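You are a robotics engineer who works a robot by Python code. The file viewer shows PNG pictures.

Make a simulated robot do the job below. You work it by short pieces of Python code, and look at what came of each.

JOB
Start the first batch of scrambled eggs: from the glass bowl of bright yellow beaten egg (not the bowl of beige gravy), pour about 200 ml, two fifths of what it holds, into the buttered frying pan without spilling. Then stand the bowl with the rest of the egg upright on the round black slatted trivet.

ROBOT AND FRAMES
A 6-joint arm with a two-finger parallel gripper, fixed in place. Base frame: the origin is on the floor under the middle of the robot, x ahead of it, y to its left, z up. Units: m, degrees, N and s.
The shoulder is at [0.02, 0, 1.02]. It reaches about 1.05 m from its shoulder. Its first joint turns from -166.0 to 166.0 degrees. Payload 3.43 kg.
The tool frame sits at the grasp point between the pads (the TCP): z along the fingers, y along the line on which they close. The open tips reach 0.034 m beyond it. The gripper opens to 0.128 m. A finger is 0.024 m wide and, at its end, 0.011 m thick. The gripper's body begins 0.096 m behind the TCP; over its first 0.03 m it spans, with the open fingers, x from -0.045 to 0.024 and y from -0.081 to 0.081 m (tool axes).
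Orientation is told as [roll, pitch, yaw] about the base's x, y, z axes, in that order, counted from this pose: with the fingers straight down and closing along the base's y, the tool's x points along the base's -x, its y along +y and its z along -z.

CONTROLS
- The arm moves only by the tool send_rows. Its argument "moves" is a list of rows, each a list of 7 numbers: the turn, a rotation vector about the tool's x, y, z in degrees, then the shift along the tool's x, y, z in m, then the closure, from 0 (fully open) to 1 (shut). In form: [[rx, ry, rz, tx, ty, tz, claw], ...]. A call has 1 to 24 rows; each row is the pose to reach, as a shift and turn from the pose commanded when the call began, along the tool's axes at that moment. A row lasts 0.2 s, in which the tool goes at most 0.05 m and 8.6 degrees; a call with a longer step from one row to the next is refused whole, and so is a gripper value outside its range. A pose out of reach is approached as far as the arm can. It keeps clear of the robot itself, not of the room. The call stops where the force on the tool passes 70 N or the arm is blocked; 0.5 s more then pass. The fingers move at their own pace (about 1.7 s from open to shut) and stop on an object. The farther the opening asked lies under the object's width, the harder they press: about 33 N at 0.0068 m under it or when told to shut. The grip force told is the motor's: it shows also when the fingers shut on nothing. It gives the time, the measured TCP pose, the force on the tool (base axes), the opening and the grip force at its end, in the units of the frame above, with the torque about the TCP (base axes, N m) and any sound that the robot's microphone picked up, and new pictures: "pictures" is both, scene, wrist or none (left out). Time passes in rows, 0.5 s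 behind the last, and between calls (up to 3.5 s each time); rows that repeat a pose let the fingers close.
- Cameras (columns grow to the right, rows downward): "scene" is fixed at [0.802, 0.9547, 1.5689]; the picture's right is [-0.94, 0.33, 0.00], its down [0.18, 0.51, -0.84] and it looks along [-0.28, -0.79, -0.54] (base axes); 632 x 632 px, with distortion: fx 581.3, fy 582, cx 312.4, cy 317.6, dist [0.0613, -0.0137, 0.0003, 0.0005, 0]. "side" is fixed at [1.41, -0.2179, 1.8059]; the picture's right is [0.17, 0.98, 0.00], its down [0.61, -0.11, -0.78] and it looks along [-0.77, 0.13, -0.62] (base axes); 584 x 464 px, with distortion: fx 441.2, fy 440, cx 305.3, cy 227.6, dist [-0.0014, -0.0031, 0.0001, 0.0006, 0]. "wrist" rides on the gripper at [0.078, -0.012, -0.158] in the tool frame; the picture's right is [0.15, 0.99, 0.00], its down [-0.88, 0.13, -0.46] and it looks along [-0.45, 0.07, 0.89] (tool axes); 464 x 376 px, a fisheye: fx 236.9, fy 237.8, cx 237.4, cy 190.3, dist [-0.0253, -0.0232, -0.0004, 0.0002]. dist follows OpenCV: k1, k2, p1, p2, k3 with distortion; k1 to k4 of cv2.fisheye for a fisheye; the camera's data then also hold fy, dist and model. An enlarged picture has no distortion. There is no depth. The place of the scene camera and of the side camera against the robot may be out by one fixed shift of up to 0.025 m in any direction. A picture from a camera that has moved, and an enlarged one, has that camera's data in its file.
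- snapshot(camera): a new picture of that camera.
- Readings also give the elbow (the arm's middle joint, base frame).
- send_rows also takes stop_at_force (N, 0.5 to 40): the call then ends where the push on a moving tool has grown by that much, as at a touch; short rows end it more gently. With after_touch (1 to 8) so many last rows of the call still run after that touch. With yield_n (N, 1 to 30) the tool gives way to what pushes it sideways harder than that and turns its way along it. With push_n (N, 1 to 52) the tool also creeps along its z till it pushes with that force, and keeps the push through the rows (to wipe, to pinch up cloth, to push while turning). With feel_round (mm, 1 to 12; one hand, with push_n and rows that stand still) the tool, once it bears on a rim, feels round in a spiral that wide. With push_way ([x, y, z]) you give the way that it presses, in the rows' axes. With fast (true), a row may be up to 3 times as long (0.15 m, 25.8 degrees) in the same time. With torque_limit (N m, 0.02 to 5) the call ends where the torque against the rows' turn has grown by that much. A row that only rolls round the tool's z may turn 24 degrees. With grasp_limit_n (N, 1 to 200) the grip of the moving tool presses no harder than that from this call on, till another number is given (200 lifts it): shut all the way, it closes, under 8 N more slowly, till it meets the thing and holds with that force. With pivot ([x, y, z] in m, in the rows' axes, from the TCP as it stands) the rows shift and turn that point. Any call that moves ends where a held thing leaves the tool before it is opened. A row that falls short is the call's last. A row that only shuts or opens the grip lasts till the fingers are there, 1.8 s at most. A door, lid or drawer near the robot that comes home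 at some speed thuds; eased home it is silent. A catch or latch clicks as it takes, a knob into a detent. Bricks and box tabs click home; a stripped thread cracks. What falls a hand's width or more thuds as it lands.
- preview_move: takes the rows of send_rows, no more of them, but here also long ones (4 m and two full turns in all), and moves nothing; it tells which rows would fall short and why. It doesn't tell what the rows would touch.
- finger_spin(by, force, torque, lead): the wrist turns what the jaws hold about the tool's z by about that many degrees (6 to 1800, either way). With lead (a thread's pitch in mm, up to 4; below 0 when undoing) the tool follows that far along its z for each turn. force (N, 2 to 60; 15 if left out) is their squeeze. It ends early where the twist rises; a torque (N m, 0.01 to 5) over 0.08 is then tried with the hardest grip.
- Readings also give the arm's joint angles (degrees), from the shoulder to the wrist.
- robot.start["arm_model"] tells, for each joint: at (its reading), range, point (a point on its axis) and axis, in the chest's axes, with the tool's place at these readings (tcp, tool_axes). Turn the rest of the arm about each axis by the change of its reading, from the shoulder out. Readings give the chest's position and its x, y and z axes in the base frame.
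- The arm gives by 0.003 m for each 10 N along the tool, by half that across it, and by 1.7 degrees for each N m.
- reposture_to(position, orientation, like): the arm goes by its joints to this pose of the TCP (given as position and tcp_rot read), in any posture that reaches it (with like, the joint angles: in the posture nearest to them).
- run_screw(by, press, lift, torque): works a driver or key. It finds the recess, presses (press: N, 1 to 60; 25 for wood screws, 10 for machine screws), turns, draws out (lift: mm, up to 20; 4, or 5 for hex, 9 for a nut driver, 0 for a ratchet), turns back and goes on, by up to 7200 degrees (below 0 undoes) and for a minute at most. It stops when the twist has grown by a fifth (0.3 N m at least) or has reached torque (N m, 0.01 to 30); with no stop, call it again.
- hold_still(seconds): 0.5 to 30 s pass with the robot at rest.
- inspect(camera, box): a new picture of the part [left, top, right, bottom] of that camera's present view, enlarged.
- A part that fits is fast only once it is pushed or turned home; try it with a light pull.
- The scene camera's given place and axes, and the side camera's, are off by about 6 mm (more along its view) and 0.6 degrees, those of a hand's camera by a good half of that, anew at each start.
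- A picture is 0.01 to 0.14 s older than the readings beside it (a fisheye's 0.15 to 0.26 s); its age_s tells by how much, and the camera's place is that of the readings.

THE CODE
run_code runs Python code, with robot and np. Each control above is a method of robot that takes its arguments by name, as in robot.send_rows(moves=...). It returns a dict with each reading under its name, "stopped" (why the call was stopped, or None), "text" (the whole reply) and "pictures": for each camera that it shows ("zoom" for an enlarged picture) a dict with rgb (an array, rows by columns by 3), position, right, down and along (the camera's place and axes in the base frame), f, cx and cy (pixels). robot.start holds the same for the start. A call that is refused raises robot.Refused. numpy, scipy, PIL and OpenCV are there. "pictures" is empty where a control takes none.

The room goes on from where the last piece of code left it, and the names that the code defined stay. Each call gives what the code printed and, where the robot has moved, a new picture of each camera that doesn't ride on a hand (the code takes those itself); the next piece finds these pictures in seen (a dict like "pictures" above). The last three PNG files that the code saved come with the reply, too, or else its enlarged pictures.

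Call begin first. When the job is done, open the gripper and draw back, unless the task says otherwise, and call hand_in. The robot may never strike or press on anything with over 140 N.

Request:
begin()

```text
The code runs in /workdir/runs/start0.
time: 0.0
position: [0.2812, -0.253, 1.3287]
tcp_rot: [0.0, 0.1, 0.0]
contact_force: [0.2, 0.4, -0.4]
moment: [0.01, 0.02, -0.01]
finger_gap: 0.1284
grasp_force: 0.0
joint angles: [44.2, -6.6, 0.0, 78.8, 0.0, 107.8, -44.2]
elbow: [0.0142, 0.0034, 1.42]
chest position: [0.0012, 0.0002, 1.019]
chest axes: [[1.0, 0.0004, -0.0001], [-0.0004, 1.0, 0.0], [0.0001, 0.0, 1.0]]
at 0 s; pictures: scene, side
```

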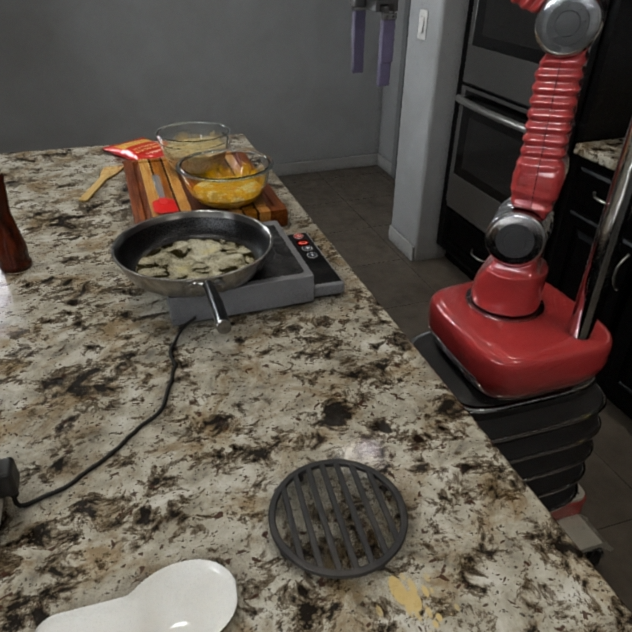

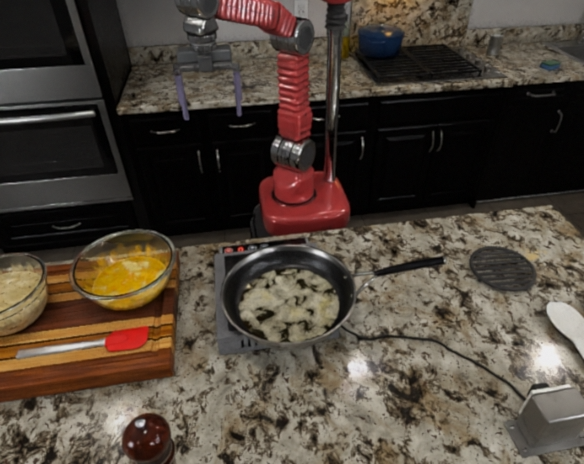

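```python
import json
print({k:v for k,v in robot.start.items() if k not in('pictures',)})
for k,v in robot.start['pictures'].items(): print(k,{a:b for a,b in v.items() if a!='rgb'})
from PIL import Image
r=robot.inspect(camera='scene',box=[130,90,310,270]); Image.fromarray(r['pictures']['zoom']['rgb']).save('a.png')
print({a:b for a,b in r['pictures']['zoom'].items() if a!='rgb'})
r=robot.inspect(camera='side',box=[0,190,200,390]); Image.fromarray(r['pictures']['zoom']['rgb']).save('b.png')
r=robot.snapshot(camera='wrist'); Image.fromarray(r['pictures']['wrist']['rgb']).save('c.png')
print({a:b for a,b in r['pictures']['wrist'].items() if a!='rgb'})
```

```text
{'stopped': None, 'text': 'time: 0.0\nposition: [0.2812, -0.253, 1.3287]\ntcp_rot: [0.0, 0.1, 0.0]\ncontact_force: [0.2, 0.4, -0.4]\nmoment: [0.01, 0.02, -0.01]\nfinger_gap: 0.1284\ngrasp_force: 0.0\njoint angles: [44.2, -6.6, 0.0, 78.8, 0.0, 107.8, -44.2]\nelbow: [0.0142, 0.0034, 1.42]\nchest position: [0.0012, 0.0002, 1.019]\nchest axes: [[1.0, 0.0004, -0.0001], [-0.0004, 1.0, 0.0], [0.0001, 0.0, 1.0]]', 'time': 0.0, 'position': [0.2812, -0.253, 1.3287], 'tcp_rot': [0.0, 0.1, 0.0], 'contact_force': [0.2, 0.4, -0.4], 'moment': [0.01, 0.02, -0.01], 'finger_gap': 0.1284, 'grasp_force': 0.0, 'joint angles': [44.2, -6.6, 0.0, 78.8, 0.0, 107.8, -44.2], 'elbow': [0.0142, 0.0034, 1.42], 'chest position': [0.0012, 0.0002, 1.019], 'chest axes': [[1.0, 0.0004, -0.0001], [-0.0004, 1.0, 0.0], [0.0001, 0.0, 1.0]], 'arm_model': {'at': [44.18, -6.64, 0.0, 78.85, 0.0, 107.79, -44.21], 'range': [[-164.0, 164.0], [-84.0, 118.0], [0.0, 0.0], [2.0, 147.0], [-164.0, 164.0], [-115.0, 115.0], [-172.0, 172.0]], 'point': [[0.0199, 0.0, -0.1735], [0.0199, 0.0, 0.0015], [0.0099, 0.0096, 0.1202], [0.0153, 0.0044, 0.4018], [0.0942, -0.0723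, 0.4793], [0.2807, -0.2536, 0.5628], [0.2807, -0.2536, 0.4928]], 'axis': [[0.0001, 0.0, -1.0], [0.6969, 0.7171, 0.0001], [0.0, 0.0, 0.0], [0.6969, 0.7171, 0.0001], [0.6828, -0.6636, 0.3058], [0.6969, 0.7171, 0.0], [0.0002, -0.0001, -1.0]], 'slides': [False, False, False, False, False, False, False], 'tcp': [0.2807, -0.2536, 0.3118], 'tool_axes': [[-1.0, -0.0005, -0.0002], [-0.0005, 1.0, -0.0001], [0.0002, -0.0001, -1.0]]}}
scene {'position': array([0.802 , 0.9547, 1.5689]), 'right': array([-0.9446,  0.3282,  0.    ]), 'down': array([ 0.1786,  0.514 , -0.839 ]), 'along': array([-0.2753, -0.7925, -0.5441]), 'f': 581.3, 'cx': 312.4, 'cy': 317.6, 'fy': 582.0, 'dist': array([ 0.0613, -0.0137,  0.0003,  0.0005,  0.    ]), 'model': 'radial', 'age_s': 0.023}
wrist {'position': array([ 0.2028, -0.2663,  1.4869]), 'right': array([-1.469e-01,  9.892e-01, -3.000e-04]), 'down': array([0.8801, 0.1307, 0.4565]), 'along': array([ 0.4515,  0.0667, -0.8898]), 'f': 236.9, 'cx': 237.4, 'cy': 190.3, 'fy': 237.8, 'dist': array([-0.0253, -0.0232, -0.0004,  0.0002]), 'model': 'fisheye', 'age_s': 0.229}
side {'position': array([ 1.41  , -0.2179,  1.8059]), 'right': array([0.1723, 0.985 , 0.    ]), 'down': array([ 0.6149, -0.1076, -0.7812]), 'along': array([-0.7695,  0.1346, -0.6242]), 'f': 441.2, 'cx': 305.3, 'cy': 227.6, 'fy': 440.0, 'dist': array([-0.0014, -0.0031,  0.0001,  0.0006,  0.    ]), 'model': 'radial', 'age_s': 0.03}
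{'position': array([0.802 , 0.9547, 1.5689]), 'right': array([-0.9446,  0.3282,  0.    ]), 'down': array([ 0.1786,  0.514 , -0.839 ]), 'along': array([-0.2753, -0.7925, -0.5441]), 'f': 2052.4, 'cx': 640.4, 'cy': 797.2, 'age_s': 0.023}
{'position': array([ 0.2028, -0.2663,  1.4869]), 'right': array([-1.469e-01,  9.892e-01, -3.000e-04]), 'down': array([0.8801, 0.1307, 0.4565]), 'along': array([ 0.4515,  0.0667, -0.8898]), 'f': 236.9, 'cx': 237.4, 'cy': 190.3, 'fy': 237.8, 'dist': array([-0.0253, -0.0232, -0.0004,  0.0002]), 'model': 'fisheye', 'age_s': 0.229}
at 0 s; pictures: a.png, b.png, c.png
```

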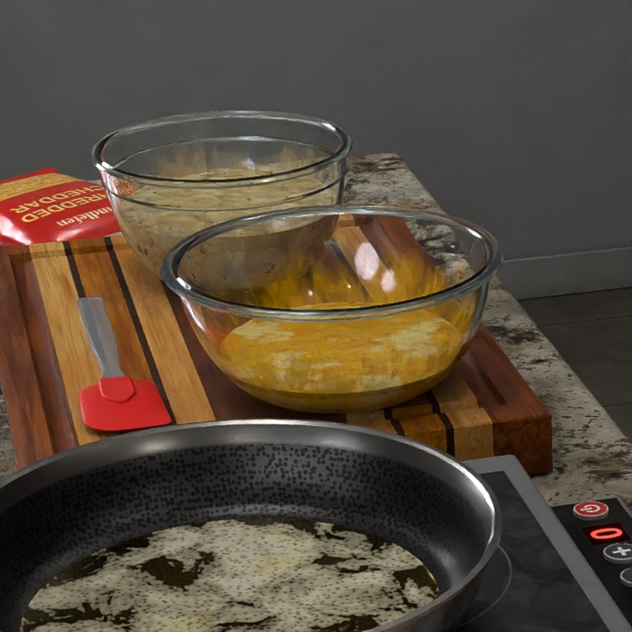

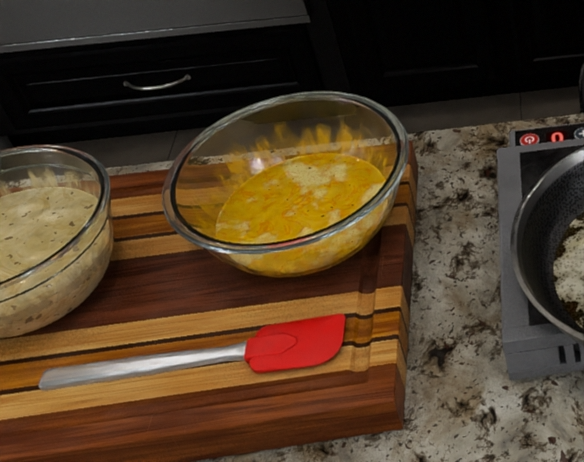

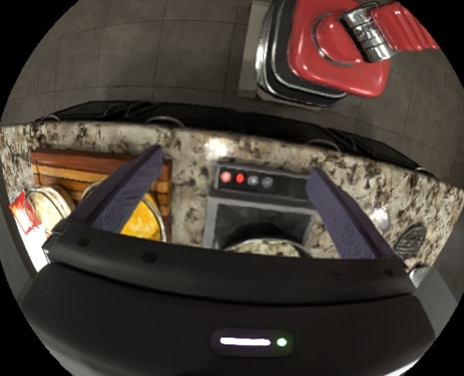

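```python
import cv2
from scipy.spatial.transform import Rotation as Rot
from scipy.optimize import least_squares
def cam_R(c): return np.array([c['right'],c['down'],c['along']],float)
def Kof(c): return np.array([[c['f'],0,c['cx']],[0,c.get('fy',c['f']),c['cy']],[0,0,1.]])
def proj(c,P):
    P=np.atleast_2d(np.array(P,float)); X=(P-c['position'])@cam_R(c).T
    if c.get('model')=='fisheye':
        r=np.hypot(X[:,0],X[:,1]); th=np.arctan2(r,X[:,2]); k=c['dist']
        d=th*(1+k[0]*th**2+k[1]*th**4+k[2]*th**6+k[3]*th**8)
        return np.c_[c['f']*d*X[:,0]/r+c['cx'],c['fy']*d*X[:,1]/r+c['cy']]
    d=c.get('dist',np.zeros(5))
    return cv2.projectPoints(X,np.zeros(3),np.zeros(3),Kof(c),np.array(d,float))[0][:,0]
def ray(c,uv):
    uv=np.atleast_2d(np.array(uv,float))
    if c.get('model')=='fisheye':
        x=(uv[:,0]-c['cx'])/c['f']; y=(uv[:,1]-c['cy'])/c['fy']; d=np.hypot(x,y); th=d.copy(); k=c['dist']
        for i in range(30): th=d/(1+k[0]*th**2+k[1]*th**4+k[2]*th**6+k[3]*th**8)
        v=np.c_[np.sin(th)*x/d,np.sin(th)*y/d,np.cos(th)]
    else:
        n=cv2.undistortPoints(uv[:,None],Kof(c),np.array(c.get('dist',np.zeros(5)),float))[:,0]
        v=np.c_[n,np.ones(len(n))]
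    v=v@cam_R(c); return v/np.linalg.norm(v,axis=1)[:,None]
def onz(c,uv,z):
    v=ray(c,uv); t=(z-c['position'][2])/v[:,2]; return c['position']+v*t[:,None]
def tri(obs):
    A=np.zeros((3,3));b=np.zeros(3)
    for c,uv in obs:
        v=ray(c,uv)[0]; M=np.eye(3)-np.outer(v,v); A+=M; b+=M@c['position']
    p=np.linalg.solve(A,b); return p,[np.round(proj(c,p)[0]-uv,1) for c,uv in obs]
def zoom(cam,box,name=None):
    z=robot.inspect(camera=cam,box=box)['pictures']['zoom']
    if name: Image.fromarray(z['rgb']).save(name)
    return z
S0=robot.start['pictures']['scene']; D0=robot.start['pictures']['side']
zs=zoom('scene',[168,125,280,237],'a.png'); zd=zoom('side',[60,215,190,325],'b.png')
zp=zoom('scene',[100,170,360,350],'c.png')
for z in (zs,zd,zp): print(z['rgb'].shape,{a:b for a,b in z.items() if a!='rgb'})
```

```text
(632, 632, 3) {'position': array([0.802 , 0.9547, 1.5689]), 'right': array([-0.9446,  0.3282,  0.    ]), 'down': array([ 0.1786,  0.514 , -0.839 ]), 'along': array([-0.2753, -0.7925, -0.5441]), 'f': 3293.3, 'cx': 814.3, 'cy': 1084.4, 'age_s': 0.023}
(462, 584, 3) {'position': array([ 1.41  , -0.2179,  1.8059]), 'right': array([0.1723, 0.985 , 0.    ]), 'down': array([ 0.6149, -0.1076, -0.7812]), 'along': array([-0.7695,  0.1346, -0.6242]), 'f': 1845.9, 'cx': 1047.3, 'cy': 52.9, 'age_s': 0.03}
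(632, 632, 3) {'position': array([0.802 , 0.9547, 1.5689]), 'right': array([-0.9446,  0.3282,  0.    ]), 'down': array([ 0.1786,  0.514 , -0.839 ]), 'along': array([-0.2753, -0.7925, -0.5441]), 'f': 1422.0, 'cx': 515.6, 'cy': 455.9, 'age_s': 0.023}
at 0 s; pictures: a.png, b.png, c.png
```

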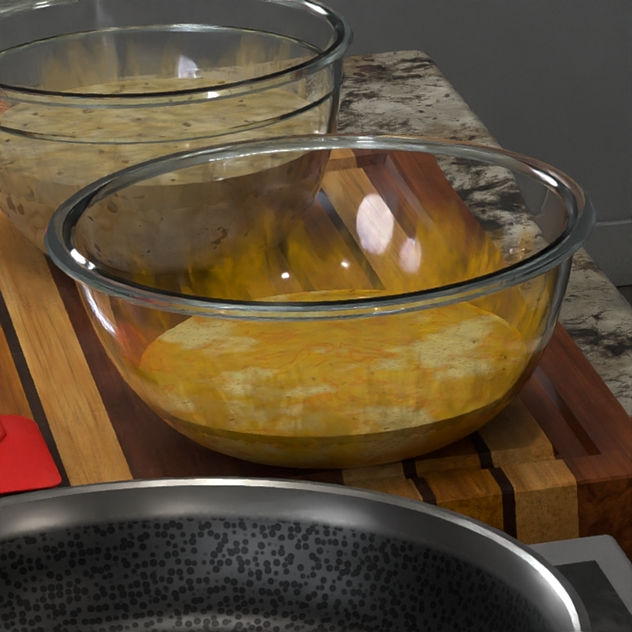

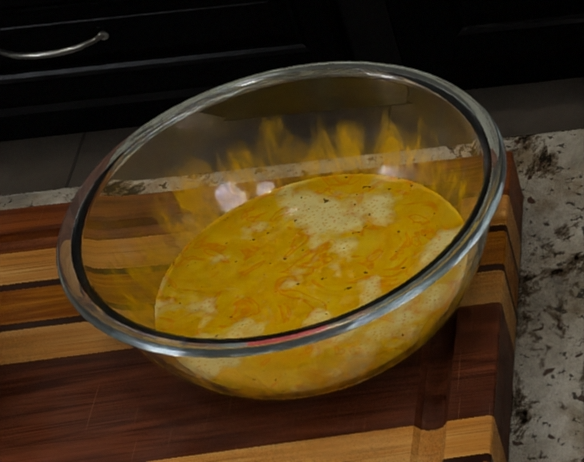

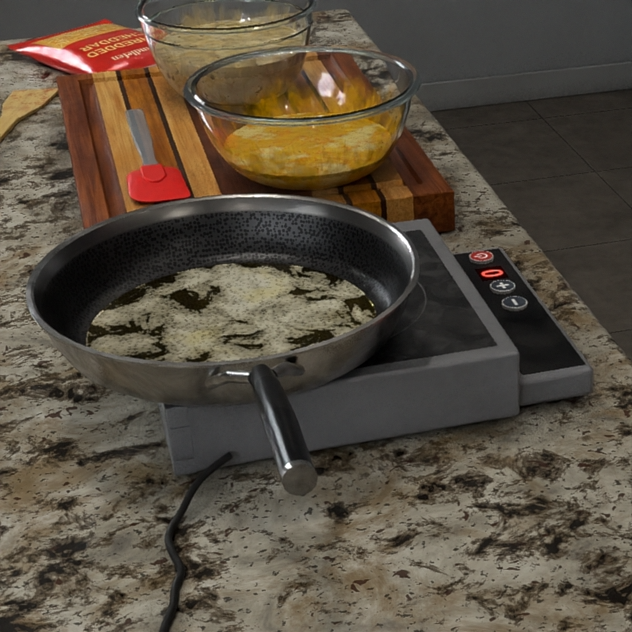

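```python
def fitcirc(obs,x0,fixz=None):
    def res(x):
        out=[]
        for c,pts in obs:
            P=onz(c,pts,x[2] if fixz is None else fixz)
            out+=list(np.hypot(P[:,0]-x[0],P[:,1]-x[1])-x[3])
        return np.array(out)
    s=least_squares(res,x0); return s.x.round(4),np.round(s.fun*1000,1)
def circ(c,r,n=120):
    a=np.linspace(0,2*np.pi,n); return np.array(c)+np.c_[r*np.cos(a),r*np.sin(a),0*a]
def draw(c,curves,name,scale=1):
    im=cv2.resize(c['rgb'],None,fx=scale,fy=scale,interpolation=cv2.INTER_CUBIC).copy()
    for P in curves:
        for u in proj(c,P):
            if np.all(np.abs(u)<5000): cv2.circle(im,(int(round((u[0]+.5)*scale-.5)),int(round((u[1]+.5)*scale-.5))),1,(0,255,0),-1)
    Image.fromarray(im).save(name)
rs=[(44,245),(595,215),(350,135),(300,318),(200,150),(100,183),(500,153),(565,180),(150,306),(450,303),(550,264),(75,279)]
rd=[(56,255),(505,165),(340,62),(220,357),(130,138),(230,85),(440,79),(490,115),(470,250),(400,305),(320,339),(130,345),(75,305)]
b,e=fitcirc([(zs,rs),(zd,rd)],[.5,-.5,1.05,.1]);print('rim',b,e)
ls=[(140,365),(530,350),(330,290),(330,436),(200,425),(450,418),(505,387),(180,322),(480,310)]
ld=[(155,310),(350,174),(175,262),(230,213),(290,184),(420,186),(462,220)]
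l,e=fitcirc([(zs,ls),(zd,ld)],[.5,-.5,1.0,.1]);print('liq',l,e)
zq=zoom('side',[205,225,375,365],'c.png')
draw(zs,[circ(b[:3],b[3]),circ(l[:3],l[3])],'a.png');draw(zd,[circ(b[:3],b[3]),circ(l[:3],l[3])],'b.png')
```

```text
rim [ 0.5484 -0.5204  1.0779  0.1264] [-20.7  18.   15.5  -6.2   2.7 -11.6  18.5  17.9 -15.4   5.5   9.6 -20.6
  -3.2   1.9 -21.1  14.9 -19.7 -24.9 -13.9  -5.1  12.6  15.5  15.6  11.
   3.2]
liq [ 0.5402 -0.5209  1.0107  0.0869] [ -7.   17.3  18.4   1.4  -3.8   9.7  10.5   5.5  19.3   4.9 -19.9  -7.1
 -18.9 -21.2 -11.2   2.1]
at 0 s; pictures: c.png, a.png, b.png
```

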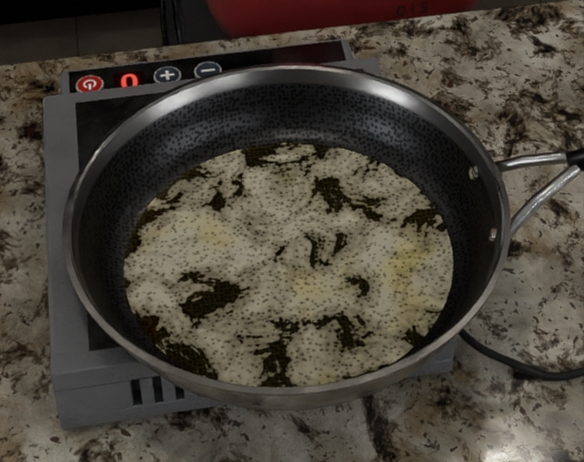

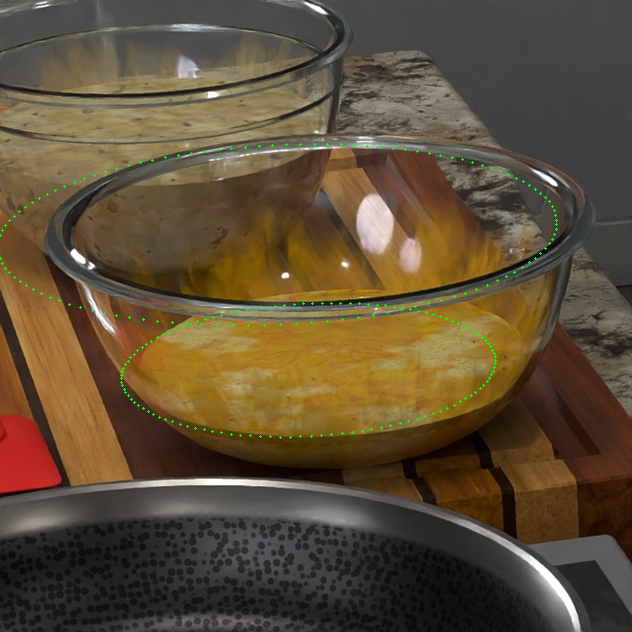

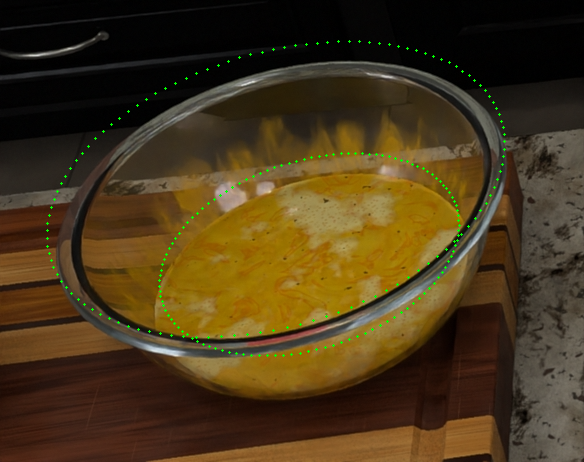

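```python
R0=np.diag([-1.,1,-1])
def Rof(rpy): return Rot.from_euler('xyz',rpy,degrees=True).as_matrix()@R0
def rpyof(R): return Rot.from_matrix(R@R0).as_euler('xyz',degrees=True)
cmd={'p':np.array(robot.start['position']),'R':Rof(robot.start['tcp_rot']),'g':0.0}
last=robot.start
def brief(r): print('t',r['time'],'p',r['position'],'rot',r['tcp_rot'],'F',r['contact_force'],'M',r['moment'],'gap',r['finger_gap'],'gf',r['grasp_force'],'q',r['joint angles'],'stop',r['stopped'], ('SOUND '+str([l for l in r['text'].split('\n') if 'sound' in l.lower()])) if 'sound' in r['text'].lower() else '')
def rows_for(poses,g):
    out=[]
    for i,(p,R) in enumerate(poses):
        gi=g[i] if hasattr(g,'__len__') else g
        out.append([float(v) for v in list(Rot.from_matrix(cmd['R'].T@R).as_rotvec(degrees=True))+list(cmd['R'].T@(p-cmd['p']))+[gi]])
    return out
def send(poses,g=None,quiet=False,**kw):
    global last
    if g is None: g=cmd['g']
    for i in range(0,len(poses),24):
        ch=poses[i:i+24]; gg=g[i:i+24] if hasattr(g,'__len__') else g
        r=robot.send_rows(moves=rows_for(ch,gg),**kw); last=r
        cmd['g']=gg[-1] if hasattr(gg,'__len__') else gg
        if r['stopped']:
            cmd['p']=np.array(r['position']); cmd['R']=Rof(r['tcp_rot']); print(r['text']); return r
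        cmd['p']=np.array(ch[-1][0]); cmd['R']=np.array(ch[-1][1])
    if not quiet: brief(r)
    return r
def path(p,R,v=0.03,w=5.,smooth=True,n=None):
    p=np.array(p,float); rv=Rot.from_matrix(R@cmd['R'].T).as_rotvec()
    k=1.6 if smooth else 1
    if n is None: n=max(1,int(np.ceil(k*max(np.linalg.norm(p-cmd['p'])/v,np.degrees(np.linalg.norm(rv))/w))))
    s=np.arange(1,n+1)/n
    if smooth: s=(1-np.cos(np.pi*s))/2
    return [(cmd['p']+(p-cmd['p'])*t,Rot.from_rotvec(rv*t).as_matrix()@cmd['R']) for t in s]
def move(p,R=None,v=0.04,w=7.,g=None,smooth=True,n=None,**kw):
    if R is None: R=cmd['R']
    return send(path(p,R,v,w,smooth,n),g,**kw)
def snap(cam,name=None,scale=1):
    c=robot.snapshot(camera=cam)['pictures'][cam]
    if name: Image.fromarray(cv2.resize(c['rgb'],None,fx=scale,fy=scale,interpolation=cv2.INTER_CUBIC)).save(name)
    return c
views=[]
def record():
    robot.hold_still(seconds=0.5)
    v={'p':np.array(last['position']),'R':Rof(last['tcp_rot']),'gap':last['finger_gap']}
    for cam in('wrist','scene','side'): v[cam]=snap(cam)
    for cam,c,W,H in(('scene',S0,632,632),('side',D0,584,464)):
        u=proj(c,v['p'])[0]; h=60
        x=int(np.clip(u[0],h,W-h)); y=int(np.clip(u[1],h,H-h))
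        v['z'+cam]=zoom(cam,[x-h,y-h,x+h,y+h])
    views.append(v); return v
move([0.56,-0.50,1.24],Rof([0,0,0]))
v=record()
Image.fromarray(v['zscene']['rgb']).save('a.png');Image.fromarray(v['zside']['rgb']).save('b.png')
Image.fromarray(cv2.resize(v['wrist']['rgb'],None,fx=2,fy=2,interpolation=cv2.INTER_CUBIC)).save('c.png')
```

```text
t 3.3 p [0.4763, -0.4257, 1.2657] rot [-0.1, -0.4, -0.1] F [-0.2, -0.3, 0.2] M [-0.04, 0.04, 0.0] gap 0.1284 gf 0.1 q [43.1, 38.4, 0.0, 25.8, 0.2, 115.6, -43.0] stop None
at 4 s; pictures: scene, side, a.png, b.png, c.png
```

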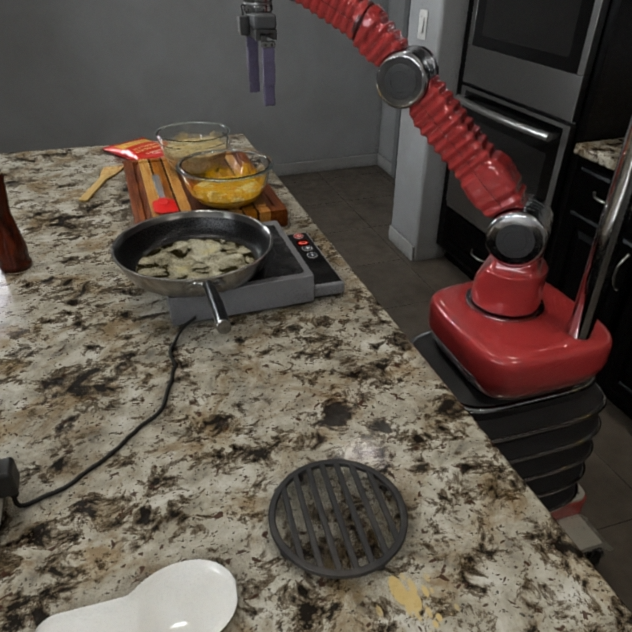

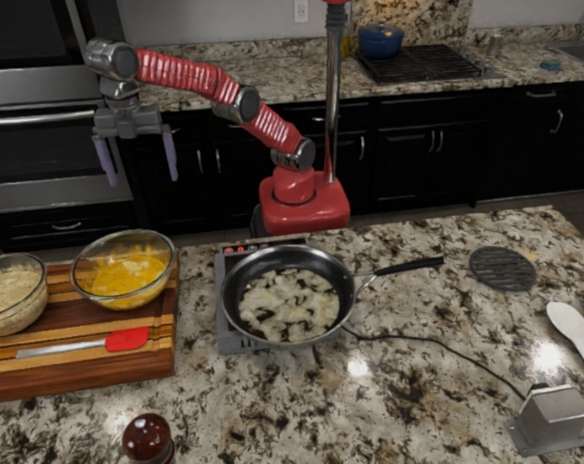

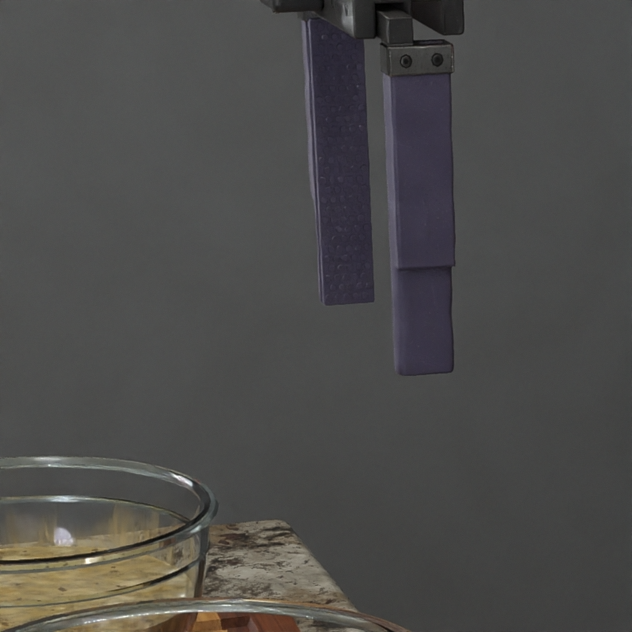

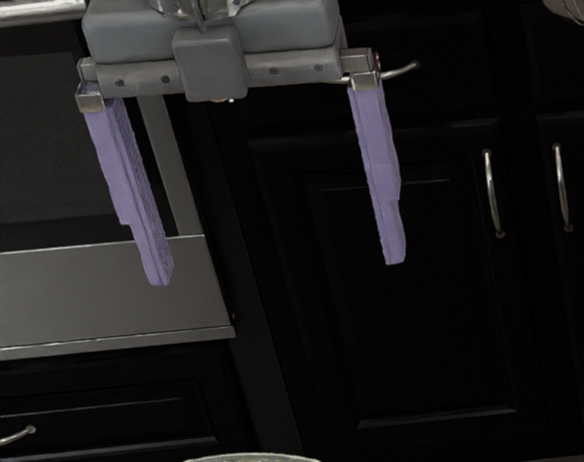

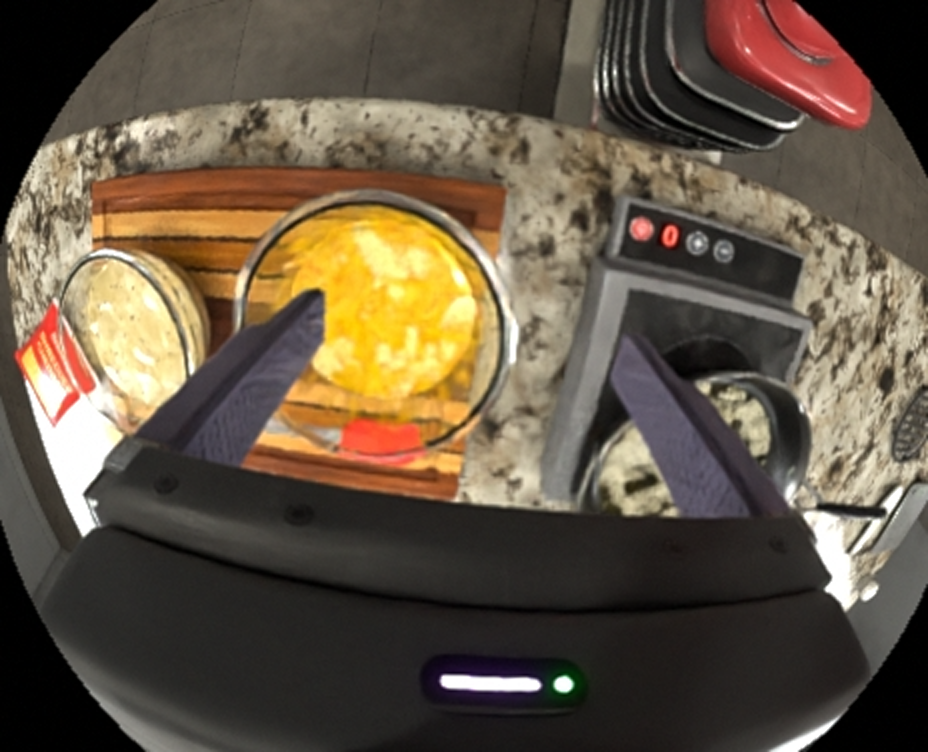

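```python
print(last['text']); print([k for k in last])
AM=robot.start['arm_model']; CH=np.array(robot.start['chest position'])
def fk(q,allp=False):
    T=np.eye(4); pts=[]
    for i in range(7):
        ax=np.array(AM['axis'][i]); pt=np.array(AM['point'][i])
        pts.append((T@np.r_[pt,1])[:3]+CH)
        if np.linalg.norm(ax)<.5: continue
        Ri=Rot.from_rotvec(ax/np.linalg.norm(ax)*np.radians(q[i]-AM['at'][i])).as_matrix()
        Ti=np.eye(4);Ti[:3,:3]=Ri;Ti[:3,3]=pt-Ri@pt; T=T@Ti
    p=(T@np.r_[AM['tcp'],1])[:3]+CH; R=T[:3,:3]@np.array(AM['tool_axes']).T
    return (p,R,pts) if allp else (p,R)
idx=[0,1,3,4,5,6]; RG=np.array(AM['range'])
def ik(p,R,q0,bound=False):
    def full(x): q=np.zeros(7); q[idx]=x; return q
    def res(x):
        a,b=fk(full(x)); return np.r_[(a-p)*100,Rot.from_matrix(b@R.T).as_rotvec()*20]
    x0=np.array(q0,float)[idx]
    lo=RG[idx,0].copy();hi=RG[idx,1].copy()
    if not bound: lo[3:]-=100; hi[3:]+=100
    s=least_squares(res,np.clip(x0,lo+.01,hi-.01),bounds=(lo,hi))
    return full(s.x).round(1),round(float(np.linalg.norm(s.fun)),3)
print(fk(last['joint angles']))
for z in(1.05,1.1,1.15,1.2,1.25):
    print(z,[ (d,ik([d,0,z],Rof([0,0,0]),[0,30,0,40,0,100,0])[0][5]) for d in(.55,.6,.65,.7,.75)])
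```

```text
time: 3.3
position: [0.4763, -0.4257, 1.2657]
tcp_rot: [-0.1, -0.4, -0.1]
contact_force: [-0.2, -0.3, 0.2]
moment: [-0.04, 0.04, 0.0]
finger_gap: 0.1284
grasp_force: 0.1
joint angles: [43.1, 38.4, 0.0, 25.8, 0.2, 115.6, -43.0]
elbow: [0.2244, -0.191, 1.308]
out of reach, approached as far as the arm can: row 11 (row 11: joint 5 at its end (1 is at the shoulder); short by 0.029 m and 0.0 degrees)
joints allow a turn about the tool's z of: [210.0, -130.0]
chest position: [0.0014, 0.0002, 1.019]
chest axes: [[1.0, 0.0003, -0.0003], [-0.0003, 1.0, 0.0], [0.0003, 0.0, 1.0]]
['stopped', 'text', 'time', 'position', 'tcp_rot', 'contact_force', 'moment', 'finger_gap', 'grasp_force', 'joint angles', 'elbow', 'out of reach, approached as far as the arm can', "joints allow a turn about the tool's z of", 'chest position', 'chest axes', 'pictures']
(array([ 0.47697904, -0.42547794,  1.26787105]), array([[-9.99988102e-01,  2.68904431e-04,  4.90038527e-03],
       [ 2.68033684e-04,  1.00000008e+00, -1.82525570e-04],
       [-4.90048469e-03, -1.81110022e-04, -9.99988001e-01]]))
1.05 [(0.55, np.float64(70.6)), (0.6, np.float64(73.5)), (0.65, np.float64(77.4)), (0.7, np.float64(82.9)), (0.75, np.float64(91.7))]
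1.1 [(0.55, np.float64(77.4)), (0.6, np.float64(80.2)), (0.65, np.float64(84.2)), (0.7, np.float64(90.3)), (0.75, np.float64(103.3))]
1.15 [(0.55, np.float64(84.3)), (0.6, np.float64(87.3)), (0.65, np.float64(91.7)), (0.7, np.float64(99.1)), (0.75, np.float64(109.6))]
1.2 [(0.55, np.float64(91.6)), (0.6, np.float64(94.9)), (0.65, np.float64(100.2)), (0.7, np.float64(116.0)), (0.75, np.float64(109.6))]
1.25 [(0.55, np.float64(99.4)), (0.6, np.float64(103.4)), (0.65, np.float64(111.6)), (0.7, np.float64(116.2)), (0.75, np.float64(109.1))]
at 4 s; pictures: none, as the robot has not moved
```

```python
def send(poses,g=None,quiet=False,**kw):
    global last
    if g is None: g=cmd['g']
    for i in range(0,len(poses),24):
        ch=poses[i:i+24]; gg=g[i:i+24] if hasattr(g,'__len__') else g
        r=robot.send_rows(moves=rows_for(ch,gg),**kw); last=r
        cmd['g']=gg[-1] if hasattr(gg,'__len__') else gg
        if r['stopped'] or 'out of reach' in r['text']:
            cmd['p']=np.array(r['position']); cmd['R']=Rof(r['tcp_rot']); print('!!',r['text']); r['bad']=True; return r
        cmd['p']=np.array(ch[-1][0]); cmd['R']=np.array(ch[-1][1])
    if not quiet: brief(r)
    return r
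cmd['p']=np.array(last['position']); cmd['R']=Rof(last['tcp_rot'])
move([0.50,-0.45,1.19],Rof([0,0,0])); record()
move([0.64,-0.17,1.18],Rof([0,-10,0])); record()
move([0.56,0.36,1.18],Rof([0,0,0])); record()
def tile(ims,name,cols=2):
    h=max(i.shape[0] for i in ims); w=max(i.shape[1] for i in ims); rows=-(-len(ims)//cols)
    o=np.zeros((h*rows,w*cols,3),np.uint8)
    for k,i in enumerate(ims): o[(k//cols)*h:(k//cols)*h+i.shape[0],(k%cols)*w:(k%cols)*w+i.shape[1]]=i
    Image.fromarray(o).save(name)
def tips(v): return np.array([v['p']+v['R']@[0,s*(v['gap']/2+.0055),.034] for s in(-1,1)])
def mark(c,P):
    im=c['rgb'].copy()
    for u in proj(c,P): cv2.drawMarker(im,(int(round(u[0])),int(round(u[1]))),(0,255,0),cv2.MARKER_CROSS,9,1)
    return im
tile([mark(v['zscene'],tips(v)) for v in views],'a.png');tile([mark(v['zside'],tips(v)) for v in views],'b.png');tile([v['wrist']['rgb'] for v in views],'c.png')
for v in views: print(proj(v['zscene'],tips(v)).round(1).tolist(),proj(v['zside'],tips(v)).round(1).tolist())
```

```text
t 5.1 p [0.4992, -0.4508, 1.19] rot [-0.1, 0.1, 0.1] F [-0.1, -0.7, 0.4] M [0.0, -0.03, 0.02] gap 0.1284 gf 0.1 q [43.2, 38.0, 0.0, 38.3, -0.1, 103.8, -43.3] stop None 
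t 8.6 p [0.6393, -0.171, 1.1798] rot [0.0, -9.7, 0.0] F [-0.7, 0.0, -0.4] M [-0.03, 0.0, 0.02] gap 0.1284 gf 0.1 q [16.5, 24.6, 0.0, 62.1, 2.8, 84.0, -16.6] stop None 
t 13.8 p [0.559, 0.3593, 1.1803] rot [-0.3, 0.3, 0.0] F [-0.1, 1.1, -1.0] M [0.02, 0.02, -0.01] gap 0.1284 gf 0.1 q [-33.7, 34.7, 0.0, 45.4, 0.0, 100.3, 33.7] stop None 
[[285.0, 359.0], [361.3, 433.0]] [[189.1, 289.3], [421.2, 268.6]]
[[289.4, 349.3], [359.6, 432.7]] [[192.5, 286.4], [419.3, 263.6]]
[[281.6, 344.1], [347.2, 470.6]] [[181.0, 294.5], [414.6, 268.0]]
[[223.5, 297.8], [426.6, 590.4]] [[182.9, 285.6], [375.8, 265.9]]
at 14 s; pictures: scene, side, a.png, b.png, c.png
```

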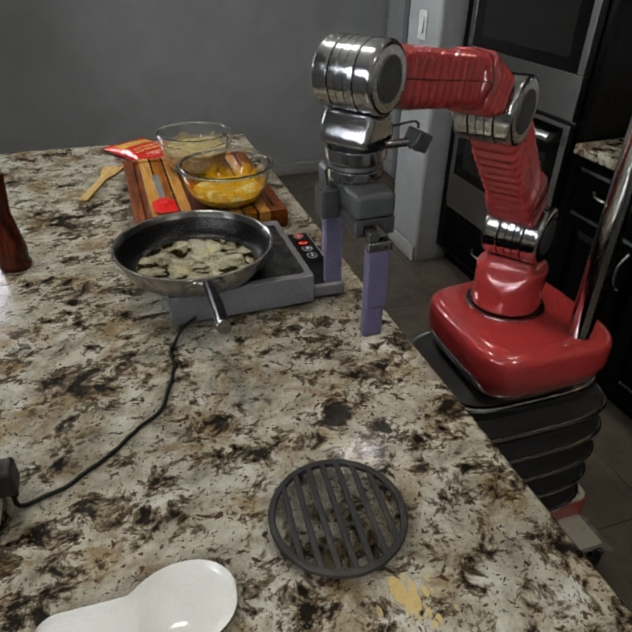

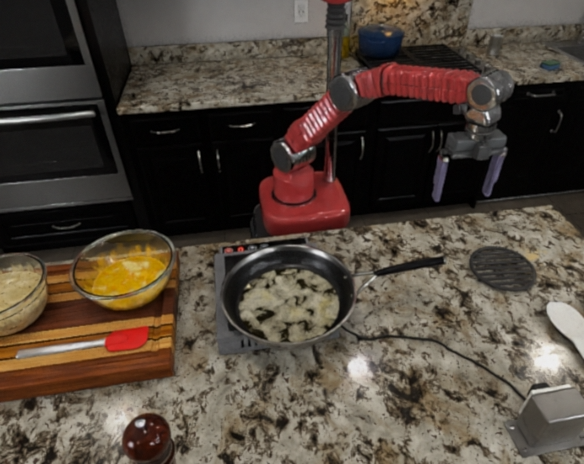

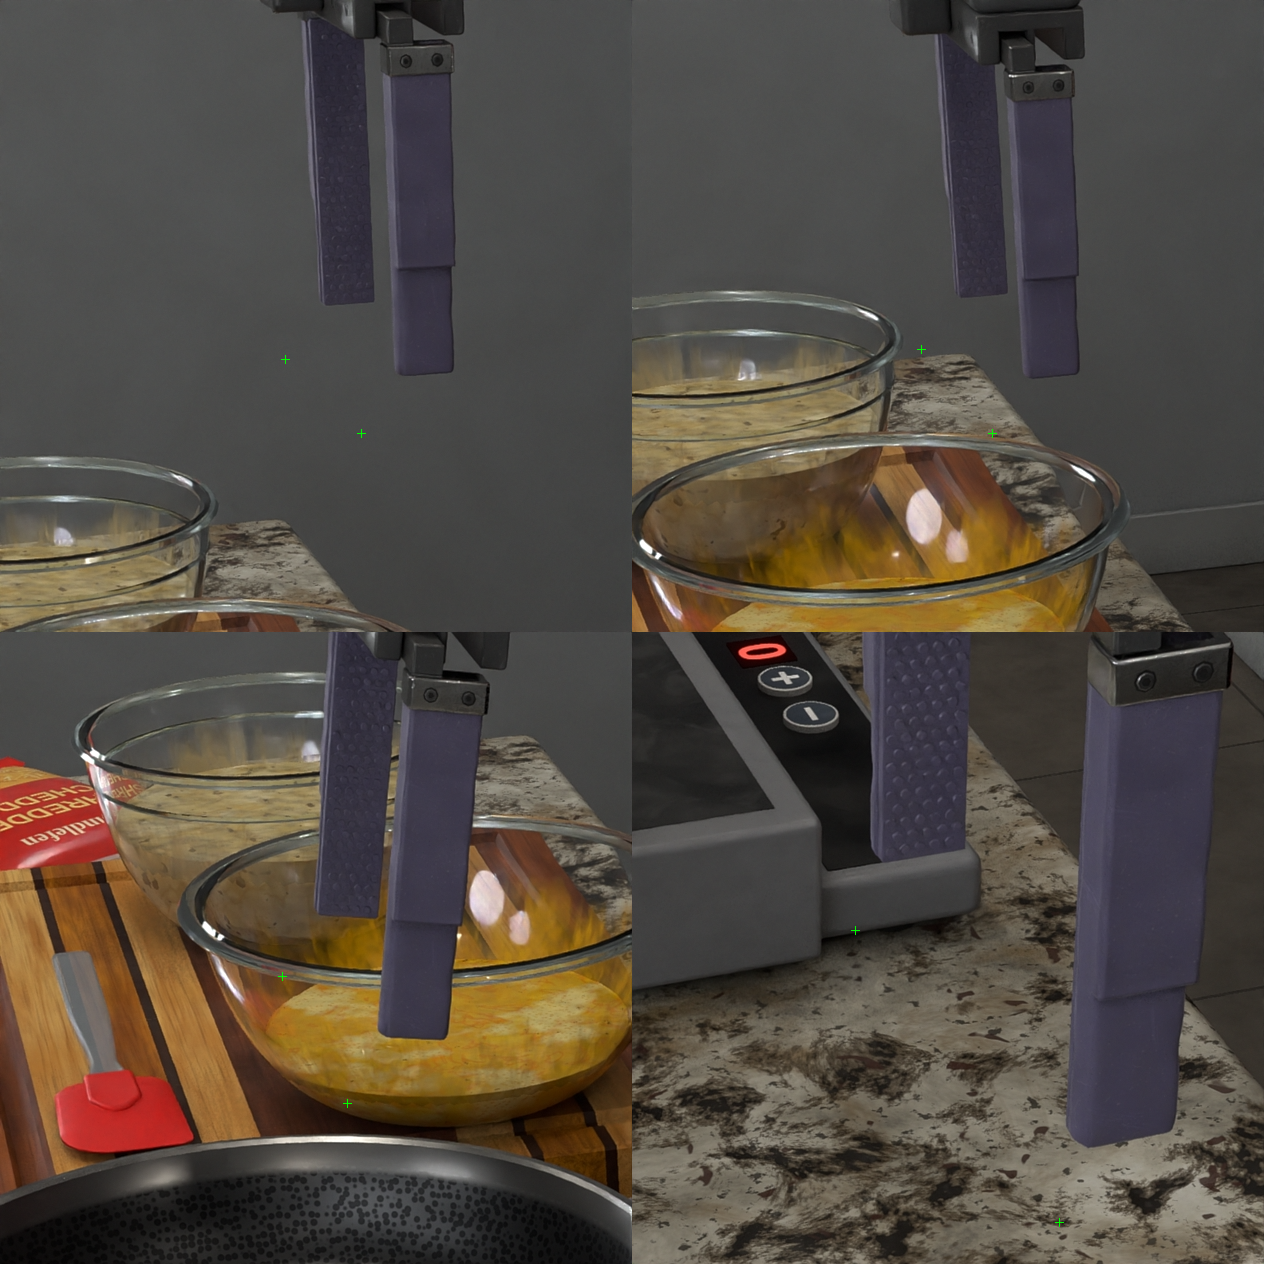

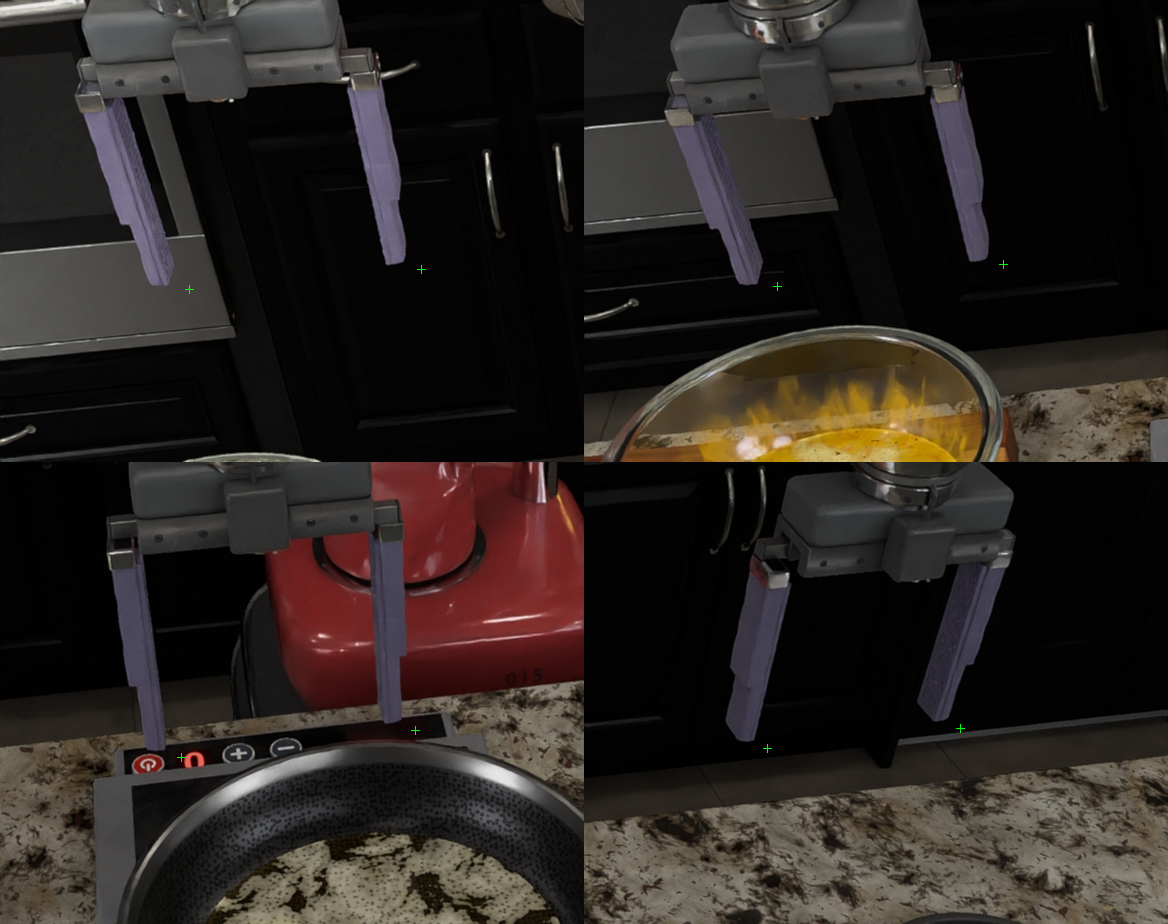

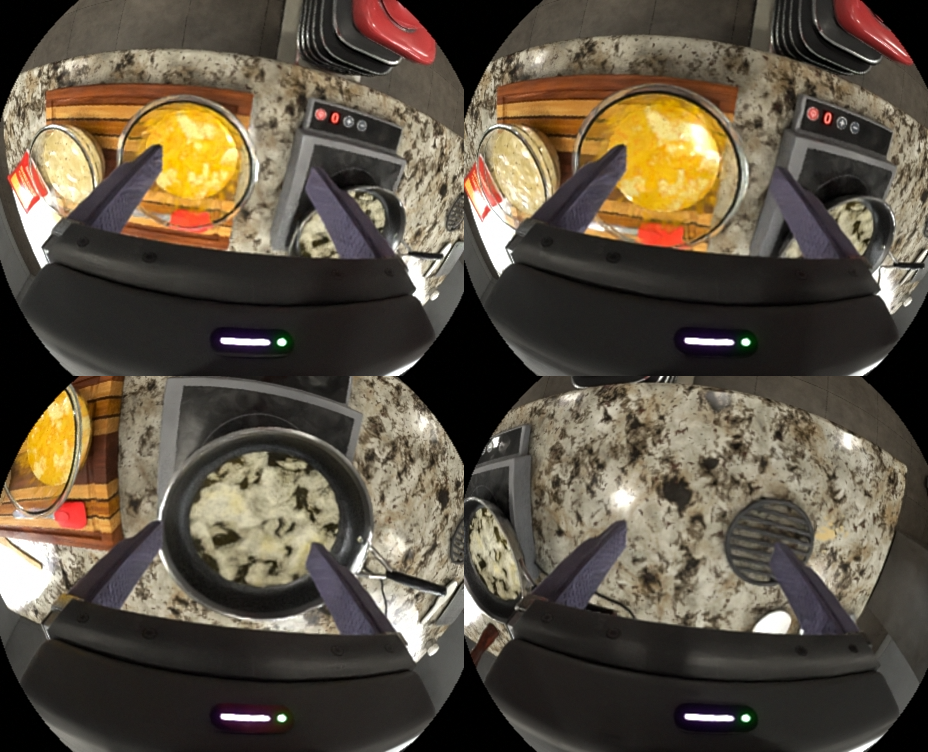

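```python
sc_obs=[[(350,303),(426,375)],[(351,296),(421,377)],[(349,285),(416,407)],[(290,224),(498,509)]]
sd_obs=[[(159,285),(395,264)],[(164,284),(394,261)],[(156,287),(391,260)],[(160,279),(355,258)]]
def corr(c,x):
    d=dict(c); Q=Rot.from_rotvec(np.radians(x[3:6])).as_matrix()
    d['position']=c['position']+x[:3]
    for k in('right','down','along'): d[k]=Q@c[k]
    return d
def res_tips(xs,xd):
    o=[]
    for v,a,b in zip(views,sc_obs,sd_obs):
        P=np.array([v['p']+v['R']@[0,y,.034] for y in(-.0642,.0752)])
        o+=list((proj(corr(v['zscene'],xs),P)-a).ravel()/2)
        P=np.array([v['p']+v['R']@[-.012,y,.034] for y in(-.0697,.0697)])
        o+=list((proj(corr(v['zside'],xd),P)-b).ravel()/2)
    return o
s=least_squares(lambda x:np.r_[res_tips(x[:6],x[6:]),x[:3]/.02,x[3:6]/.6,x[6:9]/.02,x[9:]/.6],np.zeros(12))
XS,XD=s.x[:6],s.x[6:]; print(XS.round(4),XD.round(4),s.fun.round(1))
b,e=fitcirc([(corr(zs,XS),rs),(corr(zd,XD),rd)],[.5,-.5,1.05,.1]);print('rim',b,e)
l,e=fitcirc([(corr(zs,XS),ls),(corr(zd,XD),ld)],[.5,-.5,1.0,.1]);print('liq',l,e)
ps=[(26,295),(420,262),(260,194),(100,226),(180,201),(350,207),(400,229),(60,346),(150,370),(330,347),(390,315)]
pd=[(63,230),(511,225),(300,64),(285,394),(100,145),(170,91),(420,92),(480,148),(480,310),(400,373),(160,373),(90,310)]
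pn,e=fitcirc([(corr(zp,XS),ps),(corr(zq,XD),pd)],[.6,-.15,1.05,.14]);print('pan',pn,e)
ims=[]
for v in views[:3]:
    draw(v['wrist'],[circ(b[:3],b[3]),circ(l[:3],l[3]),circ(pn[:3],pn[3])],'t.png',2); ims.append(np.array(Image.open('t.png')))
tile(ims,'a.png')
zt=zoom('scene',[255,435,420,600],'b.png'); zt2=zoom('side',[450,230,560,315],'c.png')
```

```text
[ 0.0118  0.0142 -0.0074  0.4653 -0.2387  0.7829] [ 0.0117  0.0076 -0.0054  0.06   -0.0153 -0.432 ] [-0.6  0.4 -0.   0.5  0.5  0.2 -0.3 -0.   0.3 -0.5  0.9 -0.1  0.1 -0.1
 -0.4 -0.4 -0.6 -0.4 -0.6  0.3 -0.2  0.3  0.   0.1  1.2  0.1 -0.6 -0.1
  0.7 -0.2 -0.4  0.1  0.6  0.7 -0.4  0.8 -0.4  1.3  0.6  0.4 -0.3  0.1
 -0.  -0.7]
rim [ 0.5632 -0.5046  1.0592  0.1247] [ 0.4  0.6  1.8  0.1  1.2 -1.  -1.7 -2.2  0.5  2.3 -1.5  0.   0.7 -0.9
  1.6 -0.4 -0.2 -0.4  0.3  0.4  0.3 -0.7 -1.4  0.5 -0.4]
liq [ 0.5635 -0.5044  0.9926  0.0925] [-2.8  0.1  1.9  0.5  1.4  2.1 -2.1  1.4 -1.2 -0.5  1.1 -0.7 -0.7  1.6
 -0.8 -1.2]
pan [ 0.7052 -0.1182  1.0389  0.1602] [ 0.  -0.4  3.1 -2.2  2.2  0.   1.7  2.9  3.5  0.7 -0.8 -0.9 -1.2  0.2
 -2.2 -2.  -0.2  1.2 -4.2 -1.2  0.5  1.5 -2.2]
at 14 s; pictures: a.png, b.png, c.png
```

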